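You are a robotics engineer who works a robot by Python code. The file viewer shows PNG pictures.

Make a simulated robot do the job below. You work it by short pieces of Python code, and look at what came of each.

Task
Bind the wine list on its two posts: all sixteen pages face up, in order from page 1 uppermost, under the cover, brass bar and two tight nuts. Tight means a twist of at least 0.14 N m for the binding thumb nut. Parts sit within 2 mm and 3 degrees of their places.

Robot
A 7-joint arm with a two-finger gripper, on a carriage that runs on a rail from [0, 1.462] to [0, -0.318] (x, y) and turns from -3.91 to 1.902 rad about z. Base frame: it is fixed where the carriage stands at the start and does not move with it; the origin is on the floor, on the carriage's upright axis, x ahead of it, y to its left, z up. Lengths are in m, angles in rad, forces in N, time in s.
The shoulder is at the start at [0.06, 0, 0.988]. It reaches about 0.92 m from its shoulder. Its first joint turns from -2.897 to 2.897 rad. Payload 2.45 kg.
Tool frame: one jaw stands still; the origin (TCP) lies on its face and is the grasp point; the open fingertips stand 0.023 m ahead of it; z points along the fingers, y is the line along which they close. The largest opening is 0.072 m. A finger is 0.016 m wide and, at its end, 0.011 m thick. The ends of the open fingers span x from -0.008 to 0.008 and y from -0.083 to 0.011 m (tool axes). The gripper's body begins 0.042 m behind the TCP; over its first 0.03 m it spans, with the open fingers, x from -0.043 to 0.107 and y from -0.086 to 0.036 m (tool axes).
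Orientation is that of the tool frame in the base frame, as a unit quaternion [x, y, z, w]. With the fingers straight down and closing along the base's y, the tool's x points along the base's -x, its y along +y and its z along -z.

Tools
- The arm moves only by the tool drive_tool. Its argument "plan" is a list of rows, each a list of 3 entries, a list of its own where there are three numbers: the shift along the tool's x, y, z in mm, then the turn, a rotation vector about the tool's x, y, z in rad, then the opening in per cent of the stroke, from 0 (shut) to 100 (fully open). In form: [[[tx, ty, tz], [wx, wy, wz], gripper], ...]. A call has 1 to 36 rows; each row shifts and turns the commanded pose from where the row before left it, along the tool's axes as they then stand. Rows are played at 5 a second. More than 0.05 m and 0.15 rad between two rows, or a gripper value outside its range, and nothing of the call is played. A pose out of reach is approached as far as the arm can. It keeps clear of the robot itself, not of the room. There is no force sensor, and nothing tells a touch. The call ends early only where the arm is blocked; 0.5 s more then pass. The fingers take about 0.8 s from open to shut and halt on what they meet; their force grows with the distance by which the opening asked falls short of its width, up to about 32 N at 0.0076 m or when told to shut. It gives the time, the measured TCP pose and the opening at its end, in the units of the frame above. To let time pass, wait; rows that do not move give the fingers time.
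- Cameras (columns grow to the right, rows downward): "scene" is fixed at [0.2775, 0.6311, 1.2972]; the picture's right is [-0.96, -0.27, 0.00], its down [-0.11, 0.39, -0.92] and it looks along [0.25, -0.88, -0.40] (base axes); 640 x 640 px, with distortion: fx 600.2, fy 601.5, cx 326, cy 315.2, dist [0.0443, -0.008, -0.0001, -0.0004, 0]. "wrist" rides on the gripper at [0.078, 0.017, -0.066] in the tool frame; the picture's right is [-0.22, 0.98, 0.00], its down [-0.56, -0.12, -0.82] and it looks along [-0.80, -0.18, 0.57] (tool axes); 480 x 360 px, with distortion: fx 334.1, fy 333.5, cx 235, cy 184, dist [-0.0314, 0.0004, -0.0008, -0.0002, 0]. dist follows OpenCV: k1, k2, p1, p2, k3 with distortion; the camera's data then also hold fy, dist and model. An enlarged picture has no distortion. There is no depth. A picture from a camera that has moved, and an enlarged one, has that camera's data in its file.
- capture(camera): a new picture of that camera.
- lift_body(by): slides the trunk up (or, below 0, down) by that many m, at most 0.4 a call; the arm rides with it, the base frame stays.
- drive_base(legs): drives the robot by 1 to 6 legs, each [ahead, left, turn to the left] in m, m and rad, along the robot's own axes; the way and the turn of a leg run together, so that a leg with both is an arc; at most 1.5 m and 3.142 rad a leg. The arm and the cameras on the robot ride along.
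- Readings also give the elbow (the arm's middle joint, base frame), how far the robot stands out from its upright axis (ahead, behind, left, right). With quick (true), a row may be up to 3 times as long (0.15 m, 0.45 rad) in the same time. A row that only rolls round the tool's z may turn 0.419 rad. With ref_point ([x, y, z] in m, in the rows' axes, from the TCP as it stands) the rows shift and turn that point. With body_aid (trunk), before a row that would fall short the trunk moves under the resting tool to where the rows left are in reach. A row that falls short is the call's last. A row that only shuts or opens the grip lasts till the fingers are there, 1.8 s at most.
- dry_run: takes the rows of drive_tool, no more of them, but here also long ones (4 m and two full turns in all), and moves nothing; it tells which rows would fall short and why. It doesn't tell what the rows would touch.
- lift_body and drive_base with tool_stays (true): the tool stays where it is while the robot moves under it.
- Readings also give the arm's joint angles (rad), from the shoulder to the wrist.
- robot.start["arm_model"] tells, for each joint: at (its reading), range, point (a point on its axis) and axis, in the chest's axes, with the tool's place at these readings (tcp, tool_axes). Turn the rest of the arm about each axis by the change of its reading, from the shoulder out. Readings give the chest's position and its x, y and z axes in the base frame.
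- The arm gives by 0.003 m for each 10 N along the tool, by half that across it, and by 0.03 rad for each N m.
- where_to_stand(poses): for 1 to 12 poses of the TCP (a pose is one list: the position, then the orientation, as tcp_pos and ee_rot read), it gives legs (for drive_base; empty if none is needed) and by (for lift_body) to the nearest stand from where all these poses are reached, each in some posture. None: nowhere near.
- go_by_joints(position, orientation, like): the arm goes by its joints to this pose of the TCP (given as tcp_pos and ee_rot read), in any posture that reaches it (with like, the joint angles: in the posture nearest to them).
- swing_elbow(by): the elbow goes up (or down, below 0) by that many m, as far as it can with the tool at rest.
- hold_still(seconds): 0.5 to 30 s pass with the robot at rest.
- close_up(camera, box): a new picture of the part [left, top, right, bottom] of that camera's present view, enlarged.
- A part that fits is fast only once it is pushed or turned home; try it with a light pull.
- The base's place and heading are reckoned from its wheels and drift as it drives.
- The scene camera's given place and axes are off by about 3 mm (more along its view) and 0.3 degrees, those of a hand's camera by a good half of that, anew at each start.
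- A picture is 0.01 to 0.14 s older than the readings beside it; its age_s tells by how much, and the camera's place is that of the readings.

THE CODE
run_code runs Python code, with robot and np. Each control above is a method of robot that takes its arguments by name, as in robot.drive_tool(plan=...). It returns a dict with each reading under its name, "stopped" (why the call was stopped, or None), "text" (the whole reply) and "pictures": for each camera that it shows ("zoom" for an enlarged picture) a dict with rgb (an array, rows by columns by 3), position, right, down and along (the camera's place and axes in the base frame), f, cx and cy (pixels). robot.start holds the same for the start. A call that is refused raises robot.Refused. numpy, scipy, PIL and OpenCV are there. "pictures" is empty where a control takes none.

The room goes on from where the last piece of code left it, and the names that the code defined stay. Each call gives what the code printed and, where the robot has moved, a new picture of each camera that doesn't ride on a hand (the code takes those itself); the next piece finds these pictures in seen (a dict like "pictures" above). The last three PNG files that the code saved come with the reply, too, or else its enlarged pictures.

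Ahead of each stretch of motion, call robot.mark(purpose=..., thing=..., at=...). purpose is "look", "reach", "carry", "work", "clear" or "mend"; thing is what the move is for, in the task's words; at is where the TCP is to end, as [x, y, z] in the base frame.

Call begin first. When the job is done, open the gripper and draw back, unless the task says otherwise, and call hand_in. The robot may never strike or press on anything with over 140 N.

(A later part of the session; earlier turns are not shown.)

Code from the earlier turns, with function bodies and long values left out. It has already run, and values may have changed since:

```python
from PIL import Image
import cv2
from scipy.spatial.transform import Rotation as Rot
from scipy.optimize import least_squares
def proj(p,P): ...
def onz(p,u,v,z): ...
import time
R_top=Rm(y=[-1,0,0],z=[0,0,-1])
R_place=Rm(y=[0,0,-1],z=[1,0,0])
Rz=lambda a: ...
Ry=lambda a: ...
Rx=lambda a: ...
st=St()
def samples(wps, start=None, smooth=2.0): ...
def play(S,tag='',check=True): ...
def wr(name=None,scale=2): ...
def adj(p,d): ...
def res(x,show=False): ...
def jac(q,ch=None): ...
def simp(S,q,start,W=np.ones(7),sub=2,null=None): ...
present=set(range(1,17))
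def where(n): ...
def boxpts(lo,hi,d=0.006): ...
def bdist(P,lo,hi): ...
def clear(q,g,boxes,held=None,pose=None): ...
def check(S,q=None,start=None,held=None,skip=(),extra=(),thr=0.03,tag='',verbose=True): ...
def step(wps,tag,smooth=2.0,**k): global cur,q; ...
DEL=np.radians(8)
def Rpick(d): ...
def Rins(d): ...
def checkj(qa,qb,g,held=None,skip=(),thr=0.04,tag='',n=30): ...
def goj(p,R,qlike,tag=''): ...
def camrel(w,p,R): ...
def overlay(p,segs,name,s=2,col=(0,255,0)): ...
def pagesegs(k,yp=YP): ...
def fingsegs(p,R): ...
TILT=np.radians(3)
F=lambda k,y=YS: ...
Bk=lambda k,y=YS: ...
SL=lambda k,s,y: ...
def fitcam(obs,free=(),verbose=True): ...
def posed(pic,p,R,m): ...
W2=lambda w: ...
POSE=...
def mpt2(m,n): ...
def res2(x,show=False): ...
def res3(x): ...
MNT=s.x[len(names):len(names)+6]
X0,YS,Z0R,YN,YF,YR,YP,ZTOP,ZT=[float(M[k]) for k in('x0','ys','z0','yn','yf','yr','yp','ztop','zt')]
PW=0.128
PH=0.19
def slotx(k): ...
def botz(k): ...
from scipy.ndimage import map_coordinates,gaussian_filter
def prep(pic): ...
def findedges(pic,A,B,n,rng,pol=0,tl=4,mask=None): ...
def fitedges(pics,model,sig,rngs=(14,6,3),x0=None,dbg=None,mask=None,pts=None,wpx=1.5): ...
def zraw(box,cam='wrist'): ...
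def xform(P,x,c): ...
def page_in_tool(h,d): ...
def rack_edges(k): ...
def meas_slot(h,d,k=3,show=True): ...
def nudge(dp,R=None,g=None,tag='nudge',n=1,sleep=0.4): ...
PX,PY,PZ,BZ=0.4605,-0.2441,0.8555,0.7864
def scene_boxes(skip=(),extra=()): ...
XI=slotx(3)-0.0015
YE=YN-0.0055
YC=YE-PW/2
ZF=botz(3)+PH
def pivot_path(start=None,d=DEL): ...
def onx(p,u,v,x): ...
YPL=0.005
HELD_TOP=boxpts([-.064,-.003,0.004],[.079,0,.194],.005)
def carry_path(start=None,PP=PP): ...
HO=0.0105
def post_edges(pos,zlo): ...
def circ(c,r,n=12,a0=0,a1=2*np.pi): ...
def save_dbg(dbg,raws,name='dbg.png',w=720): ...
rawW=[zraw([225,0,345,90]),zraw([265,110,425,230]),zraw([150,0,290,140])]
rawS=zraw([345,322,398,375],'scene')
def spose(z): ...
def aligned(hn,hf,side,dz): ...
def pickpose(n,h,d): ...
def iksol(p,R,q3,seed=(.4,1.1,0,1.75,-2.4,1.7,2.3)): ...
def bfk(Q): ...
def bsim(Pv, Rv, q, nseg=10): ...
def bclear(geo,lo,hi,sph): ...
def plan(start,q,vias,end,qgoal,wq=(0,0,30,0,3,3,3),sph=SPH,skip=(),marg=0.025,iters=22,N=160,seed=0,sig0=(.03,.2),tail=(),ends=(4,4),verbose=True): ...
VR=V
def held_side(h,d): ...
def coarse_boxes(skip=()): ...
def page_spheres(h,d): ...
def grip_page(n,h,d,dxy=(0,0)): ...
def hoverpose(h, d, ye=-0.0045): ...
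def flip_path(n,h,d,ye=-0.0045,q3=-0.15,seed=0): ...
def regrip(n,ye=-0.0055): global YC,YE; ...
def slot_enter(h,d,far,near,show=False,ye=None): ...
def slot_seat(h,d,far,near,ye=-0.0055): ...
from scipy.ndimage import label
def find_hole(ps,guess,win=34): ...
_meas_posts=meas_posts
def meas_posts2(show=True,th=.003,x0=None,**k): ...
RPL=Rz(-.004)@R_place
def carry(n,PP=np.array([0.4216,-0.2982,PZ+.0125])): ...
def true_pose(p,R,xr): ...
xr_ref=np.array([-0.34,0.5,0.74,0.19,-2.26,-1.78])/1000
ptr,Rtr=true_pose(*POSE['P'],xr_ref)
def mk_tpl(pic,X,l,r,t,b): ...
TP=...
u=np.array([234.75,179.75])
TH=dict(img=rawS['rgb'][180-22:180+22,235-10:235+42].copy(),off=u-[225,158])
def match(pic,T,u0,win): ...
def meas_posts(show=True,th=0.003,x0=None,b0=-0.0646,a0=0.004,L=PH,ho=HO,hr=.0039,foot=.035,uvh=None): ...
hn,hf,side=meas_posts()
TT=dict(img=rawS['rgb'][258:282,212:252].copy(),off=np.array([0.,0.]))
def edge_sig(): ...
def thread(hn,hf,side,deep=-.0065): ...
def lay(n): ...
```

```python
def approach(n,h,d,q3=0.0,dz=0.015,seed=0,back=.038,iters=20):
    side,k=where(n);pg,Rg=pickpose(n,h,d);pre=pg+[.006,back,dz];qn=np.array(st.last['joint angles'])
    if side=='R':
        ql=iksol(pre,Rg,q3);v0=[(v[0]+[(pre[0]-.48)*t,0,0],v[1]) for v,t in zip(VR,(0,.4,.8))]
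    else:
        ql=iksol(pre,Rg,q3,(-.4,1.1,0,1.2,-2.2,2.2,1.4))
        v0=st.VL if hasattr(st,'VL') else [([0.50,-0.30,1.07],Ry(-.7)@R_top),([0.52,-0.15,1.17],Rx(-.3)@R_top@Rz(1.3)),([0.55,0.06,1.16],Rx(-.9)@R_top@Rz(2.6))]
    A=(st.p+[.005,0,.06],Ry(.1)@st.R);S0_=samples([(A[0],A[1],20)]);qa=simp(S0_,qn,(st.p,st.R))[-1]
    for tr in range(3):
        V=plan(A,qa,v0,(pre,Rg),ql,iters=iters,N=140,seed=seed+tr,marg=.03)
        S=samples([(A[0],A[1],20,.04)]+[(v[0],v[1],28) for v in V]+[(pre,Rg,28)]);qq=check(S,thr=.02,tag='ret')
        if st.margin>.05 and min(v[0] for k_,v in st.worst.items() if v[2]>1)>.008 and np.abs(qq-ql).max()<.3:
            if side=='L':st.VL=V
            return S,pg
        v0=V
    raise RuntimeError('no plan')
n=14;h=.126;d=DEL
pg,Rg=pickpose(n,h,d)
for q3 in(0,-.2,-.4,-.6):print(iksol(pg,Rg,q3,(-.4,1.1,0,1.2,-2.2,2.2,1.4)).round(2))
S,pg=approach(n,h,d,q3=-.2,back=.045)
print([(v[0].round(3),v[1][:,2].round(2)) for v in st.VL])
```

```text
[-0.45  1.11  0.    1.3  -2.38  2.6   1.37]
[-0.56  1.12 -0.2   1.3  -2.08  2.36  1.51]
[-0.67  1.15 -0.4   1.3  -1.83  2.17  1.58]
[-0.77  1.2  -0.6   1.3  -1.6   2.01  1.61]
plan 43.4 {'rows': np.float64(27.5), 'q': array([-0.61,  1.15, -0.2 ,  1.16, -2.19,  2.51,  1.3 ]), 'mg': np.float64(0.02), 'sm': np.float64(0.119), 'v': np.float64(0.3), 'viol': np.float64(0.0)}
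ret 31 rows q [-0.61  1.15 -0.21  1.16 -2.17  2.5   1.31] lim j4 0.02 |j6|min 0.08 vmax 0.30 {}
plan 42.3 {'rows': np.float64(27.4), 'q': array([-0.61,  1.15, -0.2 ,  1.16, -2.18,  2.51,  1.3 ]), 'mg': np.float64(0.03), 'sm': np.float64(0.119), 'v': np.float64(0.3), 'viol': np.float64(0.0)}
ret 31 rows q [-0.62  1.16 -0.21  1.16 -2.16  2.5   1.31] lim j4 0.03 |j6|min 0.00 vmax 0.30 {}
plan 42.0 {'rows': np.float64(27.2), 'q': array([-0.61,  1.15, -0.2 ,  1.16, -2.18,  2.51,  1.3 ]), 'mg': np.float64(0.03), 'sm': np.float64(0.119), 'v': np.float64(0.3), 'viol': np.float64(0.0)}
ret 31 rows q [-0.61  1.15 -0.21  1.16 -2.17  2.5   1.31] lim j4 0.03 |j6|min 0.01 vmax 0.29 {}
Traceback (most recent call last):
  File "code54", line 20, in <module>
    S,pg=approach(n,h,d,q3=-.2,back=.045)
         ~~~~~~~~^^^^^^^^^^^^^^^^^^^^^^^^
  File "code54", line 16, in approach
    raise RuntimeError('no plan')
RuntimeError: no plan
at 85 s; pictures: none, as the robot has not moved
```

```python
def approach(n,h,d,q3=0.0,dz=0.015,seed=0,back=.038,iters=20):
    side,k=where(n);pg,Rg=pickpose(n,h,d);pre=pg+[.006,back,dz];qn=np.array(st.last['joint angles'])
    if side=='R':
        ql=iksol(pre,Rg,q3);v0=[(v[0]+[(pre[0]-.48)*t,0,0],v[1]) for v,t in zip(VR,(0,.4,.8))]
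    else:
        ql=iksol(pre,Rg,q3,(-.4,1.1,0,1.2,-2.2,2.2,1.4))
        v0=st.VL if hasattr(st,'VL') else [([0.53,-0.30,1.07],Ry(-.7)@R_top),([0.52,-0.15,1.17],Rx(-.3)@R_top@Rz(1.3)),([0.55,0.06,1.16],Rx(-.9)@R_top@Rz(2.6))]
    A=(np.array([0.42,-0.325,0.89]),Ry(.2)@R_place);S0_=samples([(A[0],A[1],20)]);qa=simp(S0_,qn,(st.p,st.R))[-1]
    for tr in range(3):
        V=plan(A,qa,v0,(pre,Rg),ql,iters=iters,N=140,seed=seed+tr,marg=.03)
        S=samples([(A[0],A[1],20,.04)]+[(v[0],v[1],28) for v in V]+[(pre,Rg,28)]);qq=check(S,thr=.02,tag='ret')
        if st.margin>.05 and min(v[0] for k_,v in st.worst.items() if v[2]>1)>.008 and np.abs(qq-ql).max()<.3:
            if side=='L':st.VL=V
            return S,pg
        v0=V
    raise RuntimeError('no plan')
S,pg=approach(n,h,d,q3=-.2,back=.045)
print([(v[0].round(3),v[1][:,2].round(2)) for v in st.VL])
robot.mark(purpose='reach',thing='page 14',at=[float(a) for a in pg])
play(S,'prepick14');time.sleep(.3)
Wq=wr();overlay(posed(Wq,st.p,st.R,MNT),sum([pagesegs(where(m)[1],YPL) for m in present if where(m)[0]=='L'],[]),'o.png')
```

```text
plan 34.6 {'rows': np.float64(27.0), 'q': array([-0.61,  1.15, -0.2 ,  1.16, -2.18,  2.51,  1.3 ]), 'mg': np.float64(0.1), 'sm': np.float64(0.119), 'v': np.float64(0.31), 'viol': np.float64(0.0)}
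ret 32 rows q [-0.61  1.15 -0.21  1.16 -2.16  2.5   1.31] lim j4 0.10 |j6|min 0.02 vmax 0.30 {}
[(array([ 0.566, -0.291,  1.025]), array([ 0.52,  0.14, -0.84])), (array([ 0.525, -0.135,  1.21 ]), array([ 0.32, -0.33, -0.89])), (array([0.533, 0.11 , 1.164]), array([ 0.39, -0.86, -0.33]))]
prepick14 t 91.4 tcp [0.6284, 0.0506, 1.0261] err mm [ 0.5  0.6 -0.8] mrad [-1.  1.  1.] w 0.0191 q [-0.632, 1.164, -0.25, 1.157, -2.11, 2.461, 1.326] elb [0.38 0.13 1.19] chz 1.0577
at 91 s; pictures: scene, o.png
```

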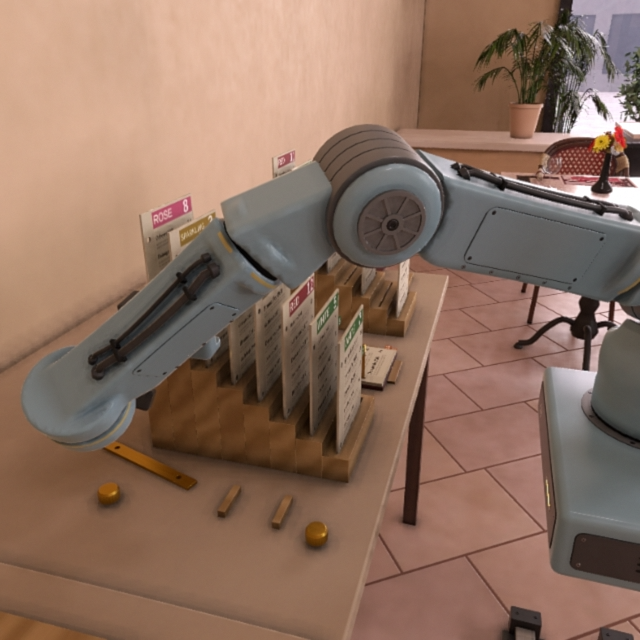

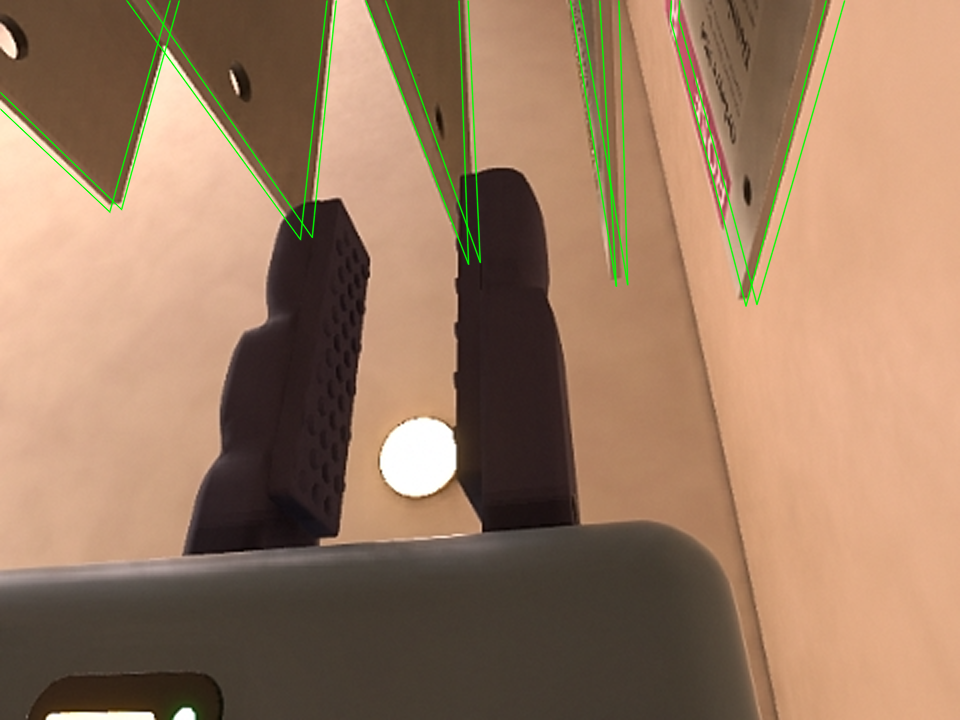

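```python
Wl=posed(W2(Wq),st.p,st.R,MNT)
obs=[(3,0,116.5,205),(6,0,615,279),(7,0,745.5,297)]
hs=[(3,9,39),(4,238,80),(5,440,120)]
def rs(x): return np.concatenate([proj(Wl,np.array([slotx(k),YPL,botz(k)+PH])+x)[0]-[u,v] for k,_,u,v in obs]+[.5*(proj(Wl,np.array([slotx(k)+.001,YPL-HO,botz(k)+PH-.035])+x)[0]-[u,v]) for k,u,v in hs]+[[x[2]/.001]])
so=least_squares(rs,np.zeros(3),x_scale=.001);print(so.x*1000,so.fun.round(1))
DL=so.x[:2].copy()
```

```text
[-0.9986 -2.8455  0.8309] [ 0.1 -1.5  1.4 -0.4 -0.8  1.4 -0.2 -0.5  0.   1.  -1.1  0.9  0.8]
at 91 s; pictures: none, as the robot has not moved
```

```python
YPL=0.0025;DXL=-0.0009
def hoverpose(h,d,ye=-0.0045):
    hh=PH-h
    return np.array([0.5466,YN+ye-hh*np.sin(TILT),Z0R+.06+.007+PW*np.sin(TILT)+hh*np.cos(TILT)+.0015]),Rins(d+TILT)
def do_flip(n,h,d,ye=-0.0045):
    grip_page(n,h,d,(DXL,0) if where(n)[0]=='L' else (0,0))
    for seed in range(3):
        S,qq=flip_path(n,h,d,ye,seed=seed)
        if st.margin>.05 and min(v[0] for v in st.worst.values())>.006 and -.35<qq[2]<.25:break
    else: raise RuntimeError('no flip plan')
    robot.mark(purpose='carry',thing='page %d'%n,at=[XI,YE,botz(3)+PH-h])
    play(S,'hover%d'%n);time.sleep(.3);present.discard(n)
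    return meas_slot(h,d)
far,near=do_flip(n,h,d)
```

```text
in 5 rows q [-0.54  1.12 -0.16  1.31 -2.13  2.4   1.5 ] lim j6 0.41 |j6|min 2.40 vmax 0.06 {'mov': (6, 'p9', 3)}
grip14 t 93.2 tcp [0.6226, 0.0029, 1.0116] err mm [ 1.3  0.4 -0.3] mrad [-3.  5. -1.] w 0.0033 q [-0.529, 1.119, -0.148, 1.304, -2.15, 2.412, 1.485] elb [0.39 0.1  1.2 ] chz 1.0574 
plan 27.8 {'rows': np.float64(22.7), 'q': array([ 0.22,  0.61, -0.24,  1.72, -1.96,  1.23, -1.16]), 'mg': np.float64(0.55), 'sm': np.float64(0.146), 'v': np.float64(0.16), 'viol': np.float64(0.0)}
flip 36 rows q [ 0.24  0.96 -0.22  1.75 -2.12  1.28 -0.76] lim j6 0.45 |j6|min 1.23 vmax 0.15 {'fix': (18, 'p2', 31), 'held': (16, 'rackL4', 0)}
hover14 t 100.9 tcp [0.5465, -0.4639, 0.9535] err mm [-0.1  0.5 -1. ] mrad [-3. -5.  1.] w 0.0027 q [0.239, 0.958, -0.211, 1.752, -2.119, 1.29, -0.754] elb [ 0.4  -0.18  1.26] chz 1.0574 
page [-0.1 -0.1  2.  -5.6 -4.5  0.9] {0: (12, 0.0, 0.1), 1: (16, -0.1, 0.2), 2: (18, 0.6, 0.7), 3: (16, -0.3, 0.0)}
rack [-1.4  0.4  0.1 -2.2 -2.9  0.3] {0: (51, 0.1, 0.1), 1: (6, -0.4, 0.0), 2: (5, 0.2, 0.2), 3: (7, -0.2, 0.1), 4: (9, 0.1, 0.1), 5: (11, 0.5, 0.1)}
far corner mm [ 0.23 -6.23  7.13] near [ 1.02 -6.45 14.69]
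at 101 s; pictures: scene, dbg.png
```

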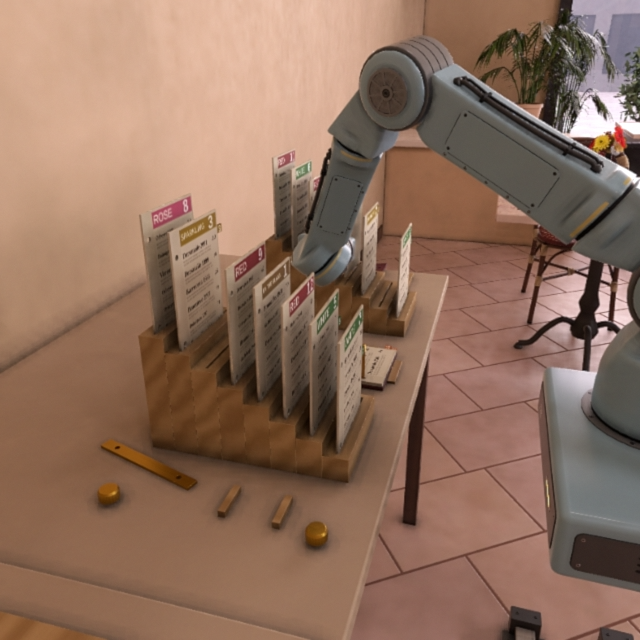

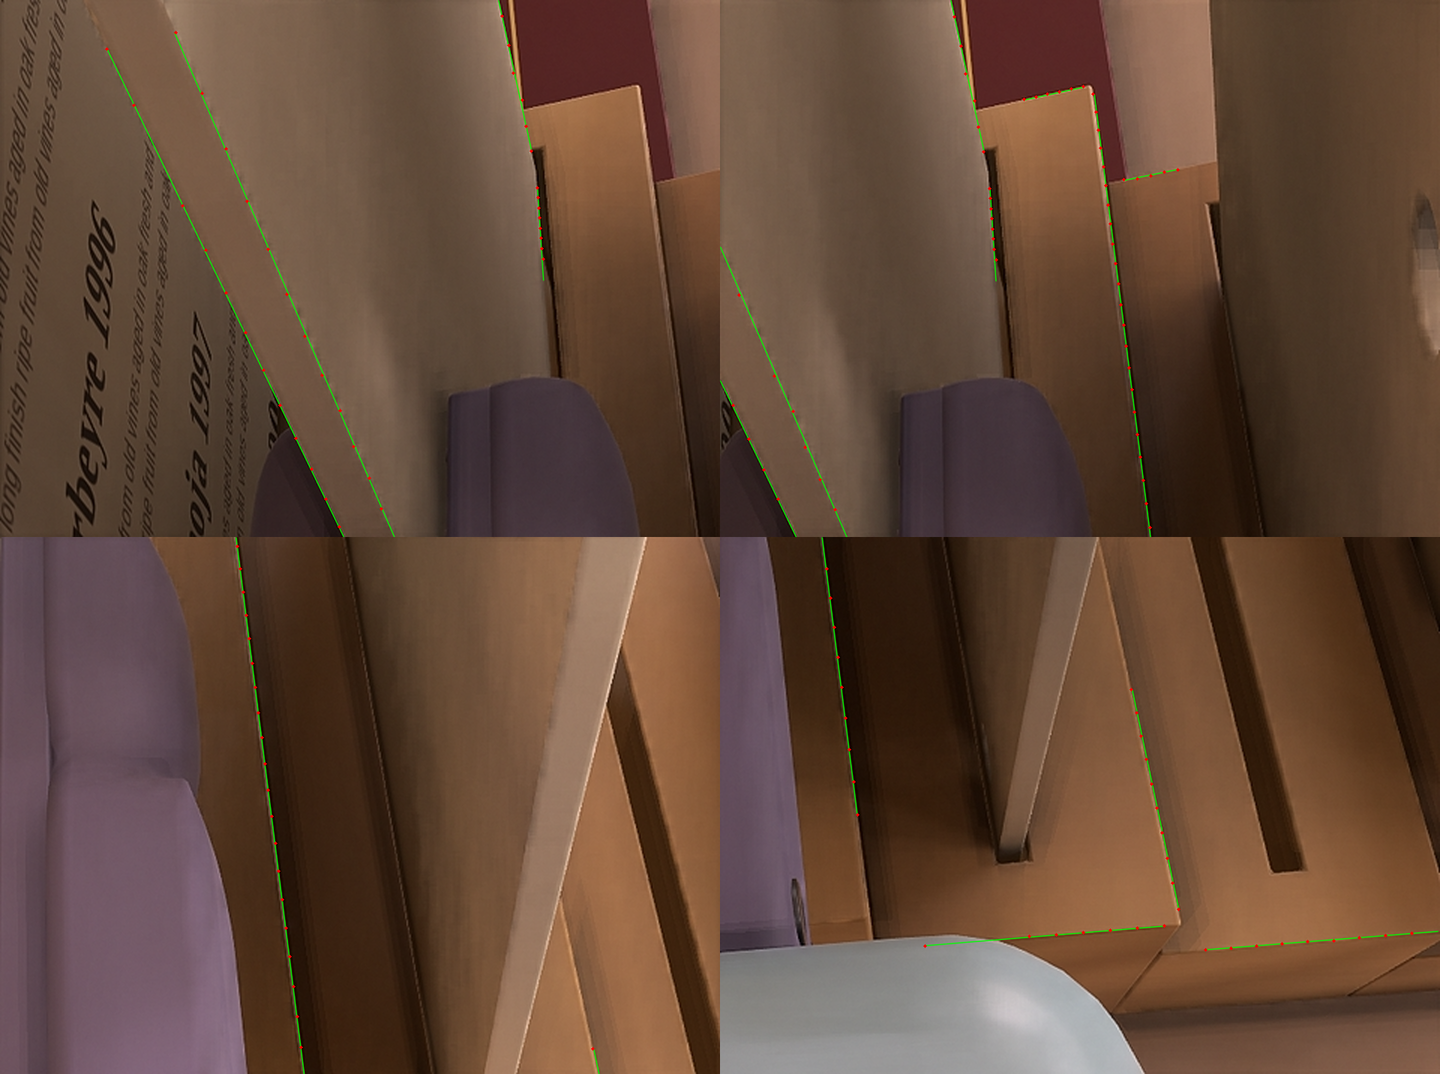

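```python
def finish(n,h,d,far,near,ye=-0.0055,yenter=None):
    ok,far,near=slot_enter(h,d,far,near,ye=yenter)
    if not ok: return False
    slot_seat(h,d,far,near,ye);regrip(n,ye);carry(n)
    hn,hf,side=meas_posts()
    if not st.good or np.abs(np.r_[hn[:2],hf[:2]]).max()>.004: print('check needed');st.h=(hn,hf,side);return False
    if not thread(hn,hf,side): return False
    lay(n);return True
print(finish(n,h,d,far,near))
```

```text
dip t 102.1 tcp [0.547, -0.4639, 0.9432] err mm [ 0.3  0.5 -0.7] mrad [-4. -4. -0.] w 0.0027 q [0.239, 0.983, -0.213, 1.744, -2.124, 1.29, -0.737] elb [ 0.4  -0.18  1.25] chz 1.0574 
page [ 0.2 -0.2  2.1 -5.8 -4.1  1.7] {0: (10, -0.0, 0.0), 1: (20, -0.0, 0.2), 2: (18, 0.5, 0.5), 3: (17, -0.2, 0.1)}
rack [-1.4  1.3  0.6 -2.6 -3.   0.3] {0: (49, 0.2, 0.1), 1: (6, -0.5, 0.0), 2: (5, 0.2, 0.3), 3: (10, -0.2, 0.1), 4: (8, 0.2, 0.1), 5: (12, 0.4, 0.1)}
far corner mm [ 0.41 -7.26 -3.81] near [ 1.23 -7.49  3.74]
entered True
seat 6 rows q [ 0.21  1.07 -0.24  1.73 -2.16  1.35 -0.68] lim j5 0.71 |j6|min 1.29 vmax 0.02 {}
seat t 103.8 tcp [0.5471, -0.4592, 0.9123] err mm [ 0.9 -0.5  0.7] mrad [1. 2. 0.] w 0.0027 q [0.204, 1.075, -0.241, 1.721, -2.149, 1.349, -0.684] elb [ 0.43 -0.17  1.22] chz 1.0574 
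pivot 18 rows q [ 0.93  0.91  0.46  1.03 -0.81  1.52 -2.54] lim j7 0.46 |j6|min 0.94 vmax 0.21 {'mov': (3, 'p13', 17), 'body': (6, 'p10', 9)}
foot14 t 108.7 tcp [0.5459, -0.5256, 1.0386] err mm [-1.   0.5 -1.3] mrad [3. 3. 0.] w 0.0027 q [0.925, 0.908, 0.436, 1.028, -0.798, 1.517, -2.548] elb [ 0.28 -0.35  1.28] chz 1.0573 
carry 23 rows q [ 1.46  1.37  0.6   2.43 -0.57 -1.51 -1.91] lim j4 0.10 |j6|min 0.07 vmax 0.27 {'body': (10, 'p10', 0)}
overposts14 t 113.6 tcp [0.4222, -0.2996, 0.8676] err mm [ 0.6 -1.4 -0.4] mrad [ 2.  4. -6.] w 0.0027 q [1.424, 1.356, 0.56, 2.424, -0.545, -1.569, -1.862] elb [ 0.14 -0.49  1.12] chz 1.0588 
cam [-2.1  2.   1.9  0.7  0.2  1. ] [0.98, 0.98] 1.0 page [-1.8  0.8 -1.3 -1.1  0.8  1. ] {(0, 0): (39, -0.0, 0.2), (0, 1): (20, 0.0, 0.1), (0, 2): (13, 0.1, 0.2), (1, 0): (10, 0.7, 0.1), (1, 1): (12, 0.4, 0.4), (1, 2): (10, -0.4, 0.4)}
near hole mm [ 1.27 -0.39  9.82] far hole [ 1.27 -1.09  9.71] side dz -0.0 good True
thread t 115.1 tcp [0.4214, -0.2986, 0.8509] err mm [ 0.8 -0.6 -0.8] mrad [ 3.  4. -1.] w 0.0027 q [1.417, 1.389, 0.532, 2.396, -0.576, -1.573, -1.859] elb [ 0.14 -0.49  1.1 ] chz 1.0588 
threaded True tip match 0.86 edge shift -0.5
down t 116.4 tcp [0.4212, -0.2974, 0.8213] err mm [ 0.6  0.6 -2.1] mrad [ 3.  4. -3.] w 0.0027 q [1.403, 1.459, 0.499, 2.34, -0.606, -1.588, -1.859] elb [ 0.15 -0.49  1.07] chz 1.0588 
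lay 6 rows q [ 1.41  1.35  0.42  2.45 -0.53 -1.5  -1.9 ] lim j4 0.11 |j6|min 1.48 vmax 0.07 {'fix': (5, 'stack', 3), 'body': (5, 'table', 2), 'cam': (5, 'table', 0)}
laid14 t 118.3 tcp [0.3865, -0.2968, 0.817] err mm [ 1.4  1.2 -0.6] mrad [-3.  1. -5.] w 0.0099 q [1.4, 1.351, 0.417, 2.452, -0.518, -1.51, -1.899] elb [ 0.15 -0.48  1.11] chz 1.0588 
True
at 118 s; pictures: scene, dbg2.png, thr.png, laid.png
```

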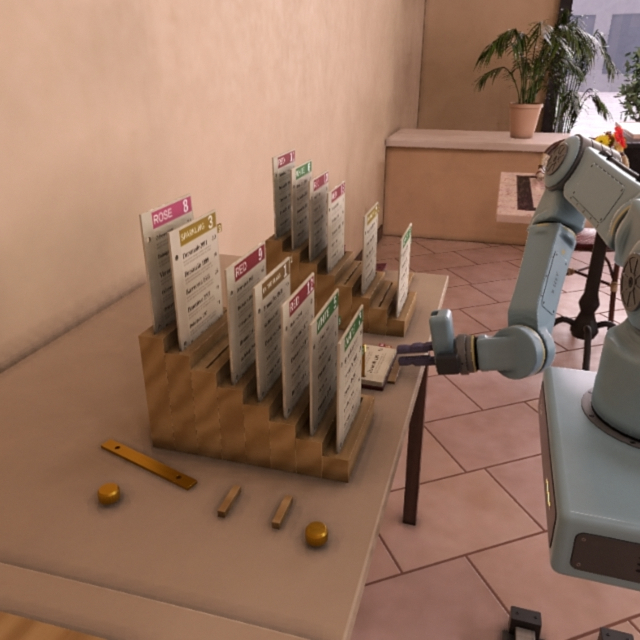

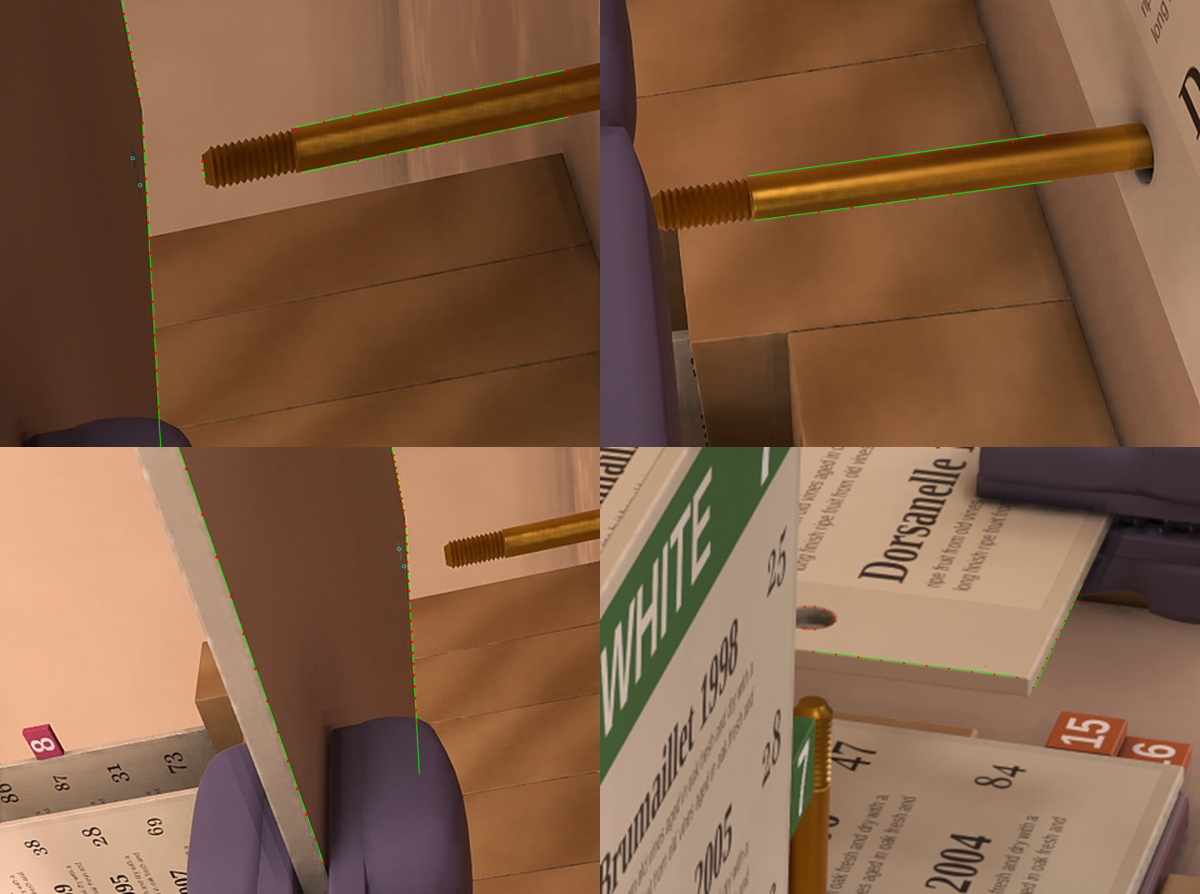

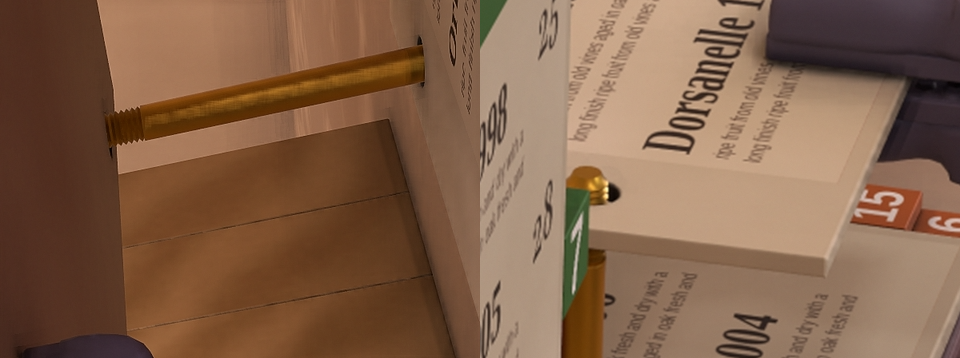

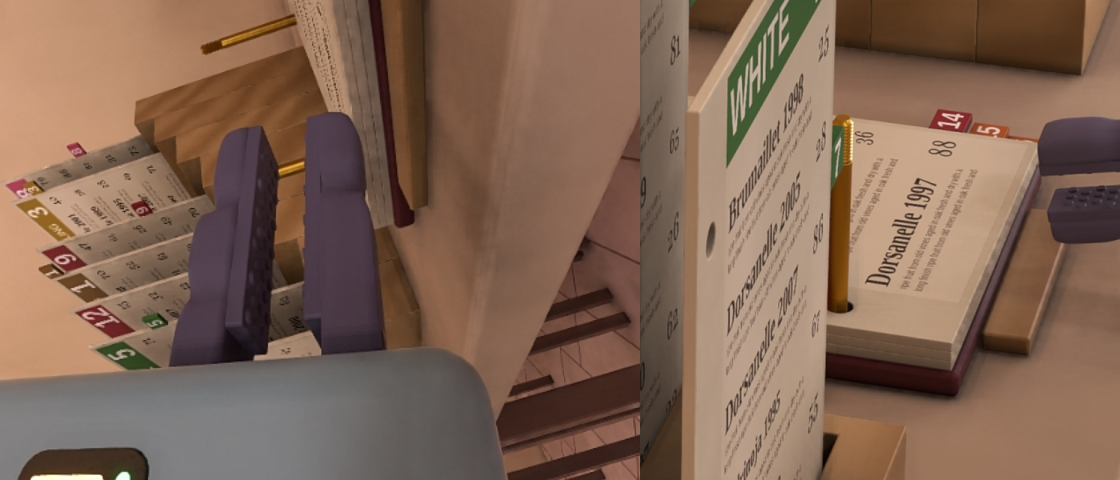

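```python
def hoverpose(h,d,ye=-0.0045):
    hh=PH-h
    return np.array([0.5461,YN+ye+.001-hh*np.sin(TILT),Z0R+.06+.0065+PW*np.sin(TILT)+hh*np.cos(TILT)+.0015]),Rz(.005)@Rins(d+TILT)
_carry=carry
def carry(n): return _carry(n,PP=np.array([0.4210,-0.2982,PZ+.0135]))
def finish(n,h,d,far,near,ye=-0.0055,yenter=None):
    ok,far,near=slot_enter(h,d,far,near,ye=yenter)
    if not ok: st.fn=(far,near);return False
    slot_seat(h,d,far,near,ye);regrip(n,ye);carry(n)
    return place(n)
def place(n):
    hn,hf,side=meas_posts();b=np.array([.00035,0,0]);hn,hf=hn-b,hf-b
    if not st.good or np.abs(np.r_[hn[:2],hf[:2]]).max()>.004: print('check needed');st.h=(hn,hf,side);return False
    if not thread(hn,hf,side): return False
    lay(n);return True
def cycle(n,h=.126,d=DEL,q3=None,dz=.015,ye=-0.0055,yenter=None):
    side,k=where(n)
    S,pg=approach(n,h,d,q3=(0.03 if side=='R' else -.2) if q3 is None else q3,dz=dz,iters=14)
    robot.mark(purpose='reach',thing='page %d'%n,at=[float(a) for a in pg])
    play(S,'prepick%d'%n)
    far,near=do_flip(n,h,d,-0.0045 if yenter is None else yenter)
    if abs(far[0])>.003 or not .002<far[2]<.012: print('odd hover');return False
    return finish(n,h,d,far,near,ye,yenter)
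print(cycle(13))
```

```text
plan 32.0 {'rows': np.float64(27.1), 'q': array([ 0.29,  1.  ,  0.02,  1.63, -2.51,  1.92,  2.03]), 'mg': np.float64(0.1), 'sm': np.float64(0.116), 'v': np.float64(0.28), 'viol': np.float64(0.0)}
ret 32 rows q [ 0.29  1.    0.01  1.63 -2.5   1.9   2.04] lim j4 0.10 |j6|min 0.02 vmax 0.27 {'fix': (15, 'p13', 31), 'mov': (18, 'p13', 31)}
prepick13 t 125.2 tcp [0.5919, -0.4202, 1.0068] err mm [ 0.   0.1 -0.1] mrad [-0. -2. -6.] w 0.02 q [0.25, 1.005, -0.044, 1.628, -2.447, 1.859, 2.073] elb [ 0.41 -0.18  1.24] chz 1.0591 
in 4 rows q [ 0.31  1.04 -0.05  1.6  -2.48  1.81  2.11] lim j5 0.38 |j6|min 1.81 vmax 0.03 {}
grip13 t 127.0 tcp [0.5859, -0.4585, 0.9921] err mm [-0.3 -0.2  0.2] mrad [-1.  3. -5.] w 0.0033 q [0.323, 1.042, -0.035, 1.59, -2.491, 1.822, 2.098] elb [ 0.41 -0.21  1.23] chz 1.0583 
plan 23.6 {'rows': np.float64(22.8), 'q': array([ 0.28,  0.66, -0.15,  1.75, -2.05,  1.28, -1.08]), 'mg': np.float64(0.48), 'sm': np.float64(0.16), 'v': np.float64(0.19), 'viol': np.float64(0.0)}
flip 35 rows q [ 0.28  0.95 -0.15  1.76 -2.17  1.34 -0.78] lim j5 0.37 |j6|min 1.29 vmax 0.18 {'fix': (18, 'p2', 30), 'held': (16, 'rackR5', 0)}
hover13 t 134.5 tcp [0.5471, -0.4651, 0.9509] err mm [ 1.  -1.7 -3.1] mrad [-3.  3. -4.] w 0.0025 q [0.281, 0.956, -0.15, 1.749, -2.161, 1.339, -0.787] elb [ 0.4  -0.19  1.26] chz 1.0584 
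page [-0.4 -0.   0.8 -4.7 -4.8  0.5] {0: (10, -0.0, 0.1), 1: (20, -0.0, 0.2), 2: (19, 0.1, 0.8), 3: (16, -0.1, 0.0)}
rack [-1.3  2.2  2.  -4.5 -3.8  4.3] {0: (50, 0.1, 0.3), 1: (6, -0.9, 0.0), 2: (5, 0.2, 0.2), 3: (9, -0.1, 0.1), 4: (9, 0.5, 0.2), 5: (11, 0.6, 0.1)}
far corner mm [-0.34 -5.65  4.28] near [ 0.2  -5.89 12.16]
dip t 135.6 tcp [0.5469, -0.4639, 0.9436] err mm [ 0.2 -0.5 -2.6] mrad [-1.  3. -6.] w 0.0025 q [0.279, 0.974, -0.152, 1.742, -2.161, 1.34, -0.777] elb [ 0.4  -0.19  1.25] chz 1.0584 
page [-0.2  0.1  0.7 -3.1 -2.8 -2.2] {0: (10, 0.0, 0.1), 1: (20, 0.0, 0.1), 2: (17, -0.4, 0.3), 3: (16, 0.1, 0.3)}
rack [-1.4  1.8  2.  -4.4 -3.5  4.4] {0: (49, 0.2, 0.3), 1: (6, -0.8, 0.0), 2: (5, 0.3, 0.1), 3: (8, -0.2, 0.1), 4: (8, 0.4, 0.2), 5: (12, 0.4, 0.1)}
far corner mm [ 0.38 -5.26 -3.02] near [ 0.69 -5.48  4.6 ]
entered True
seat 6 rows q [ 0.25  1.06 -0.18  1.73 -2.21  1.4  -0.71] lim j5 0.66 |j6|min 1.34 vmax 0.02 {}
seat t 137.1 tcp [0.548, -0.459, 0.9105] err mm [ 1.5  0.6 -2.6] mrad [ 3.  5. -4.] w 0.0025 q [0.246, 1.065, -0.183, 1.723, -2.192, 1.398, -0.716] elb [ 0.42 -0.19  1.22] chz 1.0584 
pivot 18 rows q [ 0.95  0.92  0.5   1.03 -0.86  1.53 -2.53] lim j7 0.48 |j6|min 0.97 vmax 0.20 {'body': (6, 'p10', 9)}
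foot13 t 142.2 tcp [0.5475, -0.5273, 1.0384] err mm [ 0.6 -1.2 -1.5] mrad [4. 4. 0.] w 0.0025 q [0.942, 0.923, 0.49, 1.014, -0.852, 1.538, -2.534] elb [ 0.28 -0.35  1.28] chz 1.0587 
carry 23 rows q [ 1.42  1.34  0.55  2.43 -0.54 -1.59 -1.84] lim j4 0.09 |j6|min 0.06 vmax 0.28 {'body': (10, 'p10', 0)}
overposts13 t 147.2 tcp [0.4229, -0.2985, 0.8669] err mm [ 1.9 -0.3 -2.1] mrad [ 6.  2. -4.] w 0.0025 q [1.379, 1.325, 0.518, 2.429, -0.513, -1.637, -1.799] elb [ 0.16 -0.48  1.12] chz 1.0579 
cam [-2.5  1.8  2.3  0.6 -2.7  0. ] [0.98, 0.98] 1.0 page [-4.4  0.8 -1.9 -1.2  5.3  3.1] {(0, 0): (38, -0.1, 0.2), (0, 1): (22, -0.1, 0.1), (0, 2): (14, -0.0, 0.6), (1, 0): (10, 0.9, 0.1), (1, 1): (12, 0.4, 0.1), (1, 2): (10, -0.4, 0.4)}
near hole mm [ 0.68  2.27 10.38] far hole [0.68 1.15 9.91] side dz -0.3 good True
thread t 148.8 tcp [0.4226, -0.3004, 0.8503] err mm [ 1.4  0.4 -1.8] mrad [-3.  5. -6.] w 0.0025 q [1.372, 1.358, 0.489, 2.391, -0.548, -1.639, -1.796] elb [ 0.16 -0.48  1.11] chz 1.0579 
threaded True tip match 0.83 edge shift 0.0
down t 150.2 tcp [0.4225, -0.3005, 0.8213] err mm [ 1.3  0.3 -2.5] mrad [-1.  5. -4.] w 0.0025 q [1.358, 1.426, 0.457, 2.335, -0.578, -1.653, -1.794] elb [ 0.16 -0.48  1.08] chz 1.0579 
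lay 6 rows q [ 1.37  1.35  0.37  2.43 -0.55 -1.59 -1.82] lim j4 0.13 |j6|min 1.57 vmax 0.05 {'fix': (5, 'stack', 3), 'body': (4, 'table', 2), 'cam': (4, 'table', 0)}
laid13 t 152.1 tcp [0.3865, -0.2989, 0.8184] err mm [ 1.   1.9 -1.4] mrad [-1.  3. -4.] w 0.01 q [1.379, 1.353, 0.384, 2.435, -0.545, -1.578, -1.838] elb [ 0.15 -0.48  1.11] chz 1.0594 
True
at 152 s; pictures: scene, dbg2.png, thr.png, laid.png
```

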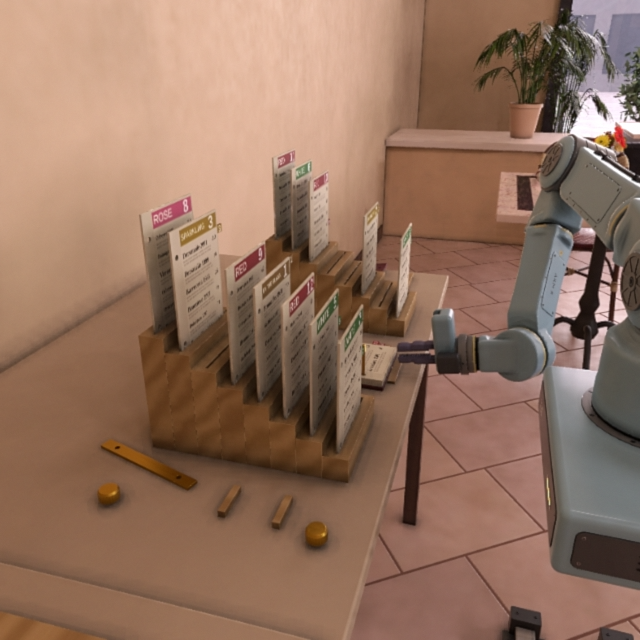

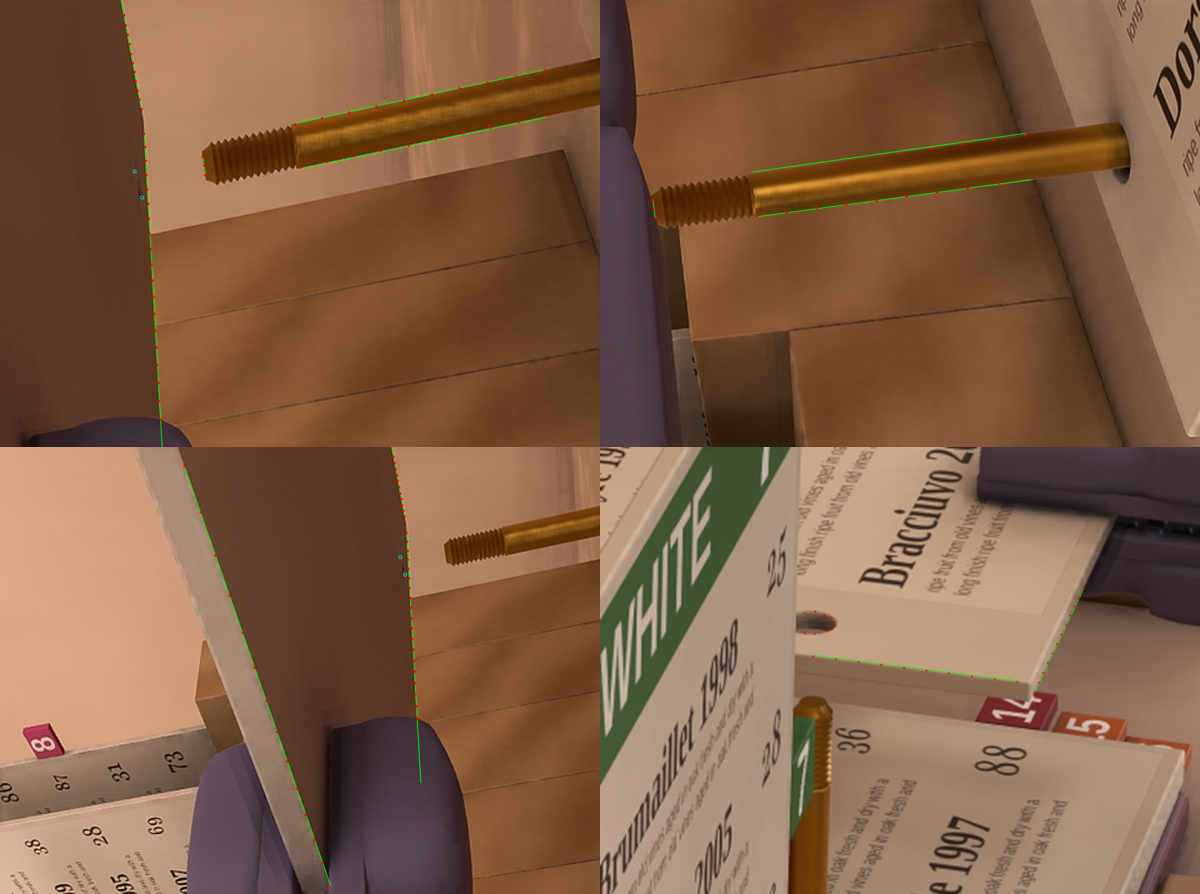

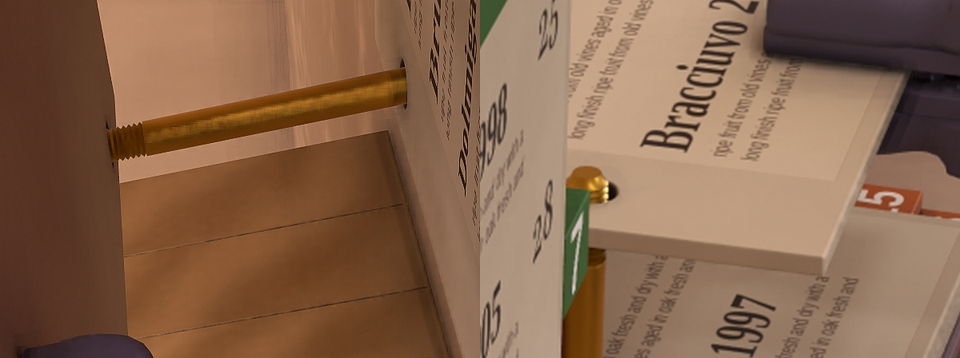

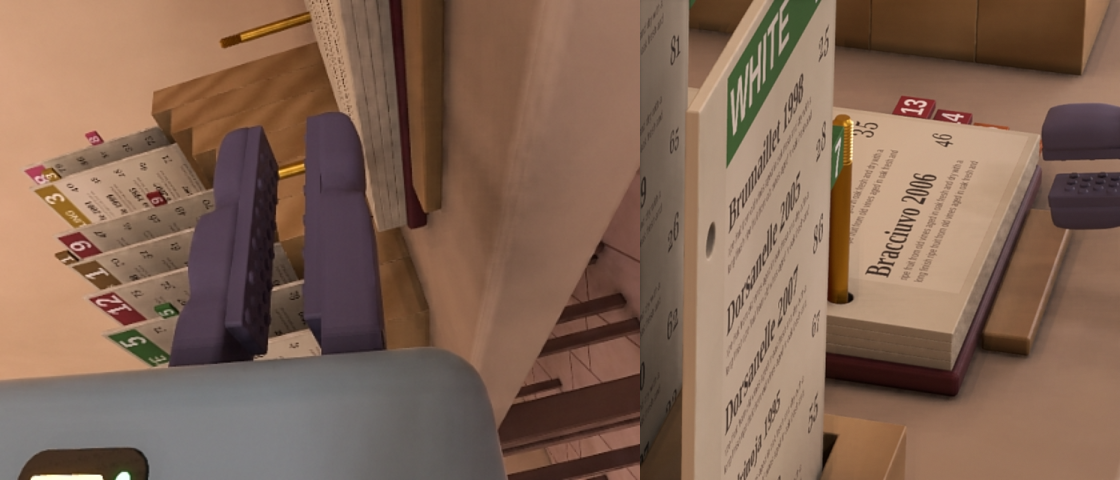

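```python
def resync(k=9,gain=.85):
    L=st.log[max(getattr(st,'nsync',0),len(st.log)-k):]
    if len(L)<4:return
    e=np.mean([np.array(l[3])-l[1] for l in L],0);er=np.mean([Rot.from_matrix(Rot.from_quat(l[4]).as_matrix()@l[2].T).as_rotvec() for l in L],0)
    st.p=st.p+gain*e;st.R=Rot.from_rotvec(gain*er).as_matrix()@st.R;st.nsync=len(st.log);print('resync',(e*1000).round(1),(er*1000).round(1))
def hoverpose(h,d,ye=-0.0045):
    hh=PH-h
    return np.array([0.5469,YN+ye-hh*np.sin(TILT),Z0R+.06+.0065+PW*np.sin(TILT)+hh*np.cos(TILT)+.0015]),Rz(.002)@Rins(d+TILT)
def carry(n): return _carry(n,PP=np.array([0.4218,-0.2982,PZ+.013]))
def report(r,tag=''):
    st.last=r
    e=(np.array(r['tcp_pos'])-st.p)*1000;er=Rot.from_matrix(Rot.from_quat(r['ee_rot']).as_matrix()@st.R.T).as_rotvec()*1000
    st.log.append((tag,st.p.copy(),st.R.copy(),r['tcp_pos'],r['ee_rot'],r['joint angles']))
    print(tag,'t',r['time_s'],'err',e.round(1),er.round(0),'w',r['gripper_width'],'q',np.round(r['joint angles'],2),'STOP '+str(r['stopped']) if r['stopped'] else '')
resync();print(cycle(12))
```

```text
resync [ 1.  -0.1 -1.9] [ 0.4  3.6 -4.2]
plan 35.1 {'rows': np.float64(27.9), 'q': array([-0.72,  1.09, -0.2 ,  1.6 , -1.84,  2.31,  1.81]), 'mg': np.float64(0.1), 'sm': np.float64(0.131), 'v': np.float64(0.3), 'viol': np.float64(0.0)}
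ret 32 rows q [-0.73  1.1  -0.22  1.6  -1.82  2.29  1.82] lim j4 0.10 |j6|min 0.07 vmax 0.30 {'fix': (15, 'p12', 31), 'mov': (17, 'p5', 31)}
prepick12 t 159.0 err [-0.9  0.1 -0. ] [1. 1. 3.] w 0.0202 q [-0.72  1.09 -0.2   1.6  -1.84  2.3   1.82] 
in 4 rows q [-0.64  1.09 -0.15  1.69 -1.84  2.24  1.95] lim j6 0.57 |j6|min 2.24 vmax 0.06 {'mov': (6, 'p5', 2)}
grip12 t 160.6 err [0.2 0.8 1.2] [ 1. -1.  1.] w 0.0029 q [-0.65  1.09 -0.16  1.7  -1.84  2.23  1.96] 
plan 30.1 {'rows': np.float64(22.7), 'q': array([ 0.09,  0.7 , -0.43,  1.75, -1.89,  1.1 , -1.01]), 'mg': np.float64(0.64), 'sm': np.float64(0.163), 'v': np.float64(0.16), 'viol': np.float64(0.0)}
flip 35 rows q [ 0.12  0.99 -0.39  1.75 -2.    1.13 -0.68] lim j6 0.59 |j6|min 1.11 vmax 0.15 {'fix': (18, 'p2', 31), 'held': (14, 'p5', 7)}
plan 29.9 {'rows': np.float64(22.6), 'q': array([ 0.1 ,  0.7 , -0.42,  1.75, -1.89,  1.1 , -1.01]), 'mg': np.float64(0.63), 'sm': np.float64(0.163), 'v': np.float64(0.15), 'viol': np.float64(0.0)}
flip 35 rows q [ 0.13  0.99 -0.38  1.75 -2.    1.14 -0.69] lim j6 0.59 |j6|min 1.11 vmax 0.14 {'fix': (18, 'p2', 31), 'held': (11, 'p5', 7)}
plan 30.0 {'rows': np.float64(22.8), 'q': array([ 0.1 ,  0.7 , -0.42,  1.75, -1.9 ,  1.11, -1.01]), 'mg': np.float64(0.63), 'sm': np.float64(0.164), 'v': np.float64(0.16), 'viol': np.float64(0.0)}
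flip 35 rows q [ 0.13  0.99 -0.37  1.75 -2.01  1.14 -0.69] lim j6 0.59 |j6|min 1.12 vmax 0.15 {'fix': (18, 'p2', 31), 'held': (11, 'p5', 7)}
Traceback (most recent call last):
  File "code60", line 15, in <module>
    resync();print(cycle(12))
                   ~~~~~^^^^
  File "code59", line 21, in cycle
    far,near=do_flip(n,h,d,-0.0045 if yenter is None else yenter)
             ~~~~~~~^^^^^^^^^^^^^^^^^^^^^^^^^^^^^^^^^^^^^^^^^^^^^
  File "code57", line 10, in do_flip
    else: raise RuntimeError('no flip plan')
          ^^^^^^^^^^^^^^^^^^^^^^^^^^^^^^^^^^
RuntimeError: no flip plan
at 161 s; pictures: scene
```

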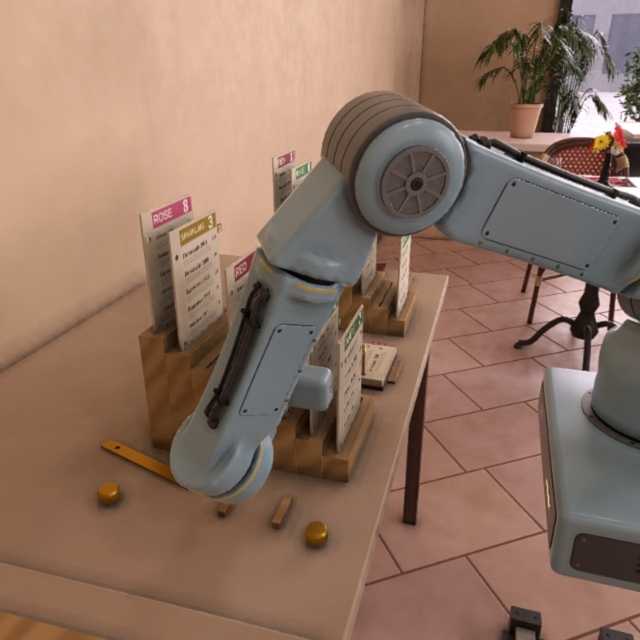

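```python
def downstream(S,qq,h,d,n):
    cur=S[-1];ok=True
    S1=samples([(cur[0]+[0,0,-.043],Rins(d),0,.008)],start=cur);q1=check(S1,qq,cur,thr=.02,tag=' seat',skip=(n,));ok&=min(v[0] for v in st.worst.values())>.004 and st.worst['fore'][0]>.008
    S2=pivot_path(start=S1[-1]);q2=check(S2,q1,S1[-1][:2]+(22,),thr=.005,tag=' pivot',skip=(n,));ok&=st.margin>.1
    PP=np.array([0.4218,-0.2982,PZ+.013])
    S3=samples([([XI,YC,ZF+.045],R_top,0,.018),([XI,YC+.06,ZF+.06],R_top),([XI-.005,-0.335,1.10],R_top),((0.50,-0.33,1.02),Rx(-.12)@Ry(-.785)@R_top),([PP[0]+.02,PP[1]-.01,0.915],R_place),(PP,RPL,0,.03)],start=S2[-1])
    q3_=check(S3,q2,S2[-1],thr=.005,tag=' carry',skip=(n,));ok&=st.margin>.04 and q3_[5]<-.95 and -1<q3_[4]<0
    return ok
def do_flip(n,h,d,ye=-0.0045,gripped=False):
    if not gripped:grip_page(n,h,d,(DXL,0) if where(n)[0]=='L' else (0,0))
    for seed in range(3):
        S,qq=flip_path(n,h,d,ye,seed=seed)
        if st.margin>.05 and min(v[0] for v in st.worst.values())>.008 and downstream(S,qq,h,d,n):break
    else: raise RuntimeError('no flip plan')
    robot.mark(purpose='carry',thing='page %d'%n,at=[XI,YE,botz(3)+PH-h])
    play(S,'hover%d'%n);time.sleep(.3);present.discard(n)
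    return meas_slot(h,d)
far,near=do_flip(12,.126,DEL,gripped=True)
if abs(far[0])<.003 and .002<far[2]<.012: print(finish(12,.126,DEL,far,near))
```

```text
plan 30.1 {'rows': np.float64(22.7), 'q': array([ 0.09,  0.7 , -0.43,  1.75, -1.89,  1.1 , -1.01]), 'mg': np.float64(0.64), 'sm': np.float64(0.163), 'v': np.float64(0.16), 'viol': np.float64(0.0)}
flip 35 rows q [ 0.12  0.99 -0.39  1.75 -2.    1.13 -0.68] lim j6 0.59 |j6|min 1.11 vmax 0.15 {'fix': (18, 'p2', 31), 'held': (14, 'p5', 7)}
 seat 8 rows q [ 0.11  1.1  -0.4   1.72 -2.03  1.19 -0.61] lim j4 0.81 |j6|min 1.14 vmax 0.02 {'fix': (18, 'p2', 0), 'mov': (9, 'rackR4', 7)}
 pivot 15 rows q [ 0.9   0.88  0.35  1.06 -0.71  1.49 -2.58] lim j7 0.42 |j6|min 0.85 vmax 0.23 {}
 carry 22 rows q [ 1.54  1.43  0.67  2.43 -0.61 -1.39 -2.02] lim j4 0.10 |j6|min 0.13 vmax 0.27 {}
hover12 t 167.9 err [ 1.6  1.  -0.1] [-2. -6.  1.] w 0.0029 q [ 0.12  0.99 -0.38  1.75 -2.01  1.14 -0.68] 
page [ 0.8 -0.2  2.8 -6.  -2.   1.7] {0: (10, -0.0, 0.0), 1: (18, -0.1, 0.1), 2: (19, 0.2, 0.3), 3: (16, -0.3, 0.1)}
rack [-2.5  0.  -0.6  0.1 -1.3 -0.5] {0: (50, 0.1, 0.1), 1: (6, -0.2, 0.0), 2: (5, 0.2, 0.2), 3: (9, -0.3, 0.1), 4: (9, 0.1, 0.2), 5: (11, 0.3, 0.0)}
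far corner mm [ 2.19 -7.09  8.63] near [ 2.67 -7.28 15.57]
shift t 168.7 err [ 1.   1.  -0.2] [-4. -4. -0.] w 0.0029 q [ 0.13  1.   -0.38  1.75 -2.01  1.14 -0.67] 
far corner mm [-0.07 -6.68  3.93] near [ 0.02 -6.84 10.33]
dip t 169.7 err [0.7 2.6 0.7] [-3. -5.  2.] w 0.0029 q [ 0.13  1.01 -0.38  1.75 -2.02  1.15 -0.66] 
page [ 0.8  0.1  2.  -3.2  1.   2.5] {0: (10, -0.2, 0.1), 1: (20, -0.0, 0.1), 2: (20, -0.3, 0.4), 3: (18, -0.1, 0.0)}
rack [-1.9 -0.2 -1.4 -1.8 -4.  -1.6] {0: (49, 0.2, 0.1), 1: (6, -0.2, 0.1), 2: (5, 0.1, 0.5), 3: (10, -0.2, 0.1), 4: (8, 0.2, 0.1), 5: (13, 0.5, 0.1)}
far corner mm [ 0.13 -6.15 -2.87] near [ 0.15 -6.33  3.92]
entered True
seat 6 rows q [ 0.11  1.1  -0.39  1.73 -2.04  1.2  -0.6 ] lim j4 0.82 |j6|min 1.15 vmax 0.02 {}
seat t 171.2 err [0.4 0.7 1.4] [-2. -2.  7.] w 0.0034 q [ 0.1   1.1  -0.39  1.73 -2.04  1.2  -0.6 ] 
pivot 18 rows q [ 0.89  0.89  0.35  1.03 -0.72  1.5  -2.58] lim j7 0.42 |j6|min 0.85 vmax 0.23 {'body': (6, 'p10', 9)}
foot12 t 176.2 err [ 0.4  1.  -0. ] [ 1. -1.  1.] w 0.0029 q [ 0.88  0.89  0.34  1.03 -0.71  1.5  -2.58] 
carry 23 rows q [ 1.55  1.44  0.68  2.43 -0.61 -1.38 -2.03] lim j4 0.10 |j6|min 0.06 vmax 0.27 {'body': (10, 'p10', 0)}
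overposts12 t 181.2 err [ 1.7 -0.   0.7] [2. 2. 0.] w 0.0029 q [ 1.53  1.42  0.66  2.43 -0.6  -1.4  -2.  ] 
cam [-1.9  0.9 -0.1  0.2 -0.6 -1.7] [0.99, 0.97] 0.99 page [ 0.4  0.8 -0.4 -1.2 -1.7  1.4] {(0, 0): (40, 0.0, 0.2), (0, 1): (17, 0.0, 0.1), (0, 2): (12, -0.0, 0.1), (1, 0): (10, 0.7, 0.1), (1, 1): (12, 0.4, 0.3), (1, 2): (11, -0.4, 0.4)}
near hole mm [ 1.81 -1.37 12.3 ] far hole [ 1.81 -1.44 12.08] side dz -0.1 good True
thread t 182.7 err [ 0.8 -1.5 -0.5] [2. 2. 0.] w 0.0029 q [ 1.52  1.46  0.63  2.4  -0.63 -1.42 -2.  ] 
threaded True tip match 0.84 edge shift 0.0
down t 184.0 err [-0.3 -0.6  0.5] [2. 2. 0.] w 0.0029 q [ 1.52  1.53  0.6   2.34 -0.68 -1.42 -2.  ] 
lay 5 rows q [ 1.56  1.46  0.53  2.43 -0.65 -1.39 -2.04] lim j4 0.13 |j6|min 1.37 vmax 0.05 {'fix': (4, 'stack', 2), 'body': (5, 'table', 1), 'cam': (6, 'table', 0)}
laid12 t 185.6 err [-0.5  0.8 -0.2] [-1. -4. -3.] w 0.0096 q [ 1.55  1.46  0.52  2.43 -0.65 -1.4  -2.04] 
True
at 186 s; pictures: scene, dbg2.png, thr.png, laid.png
```

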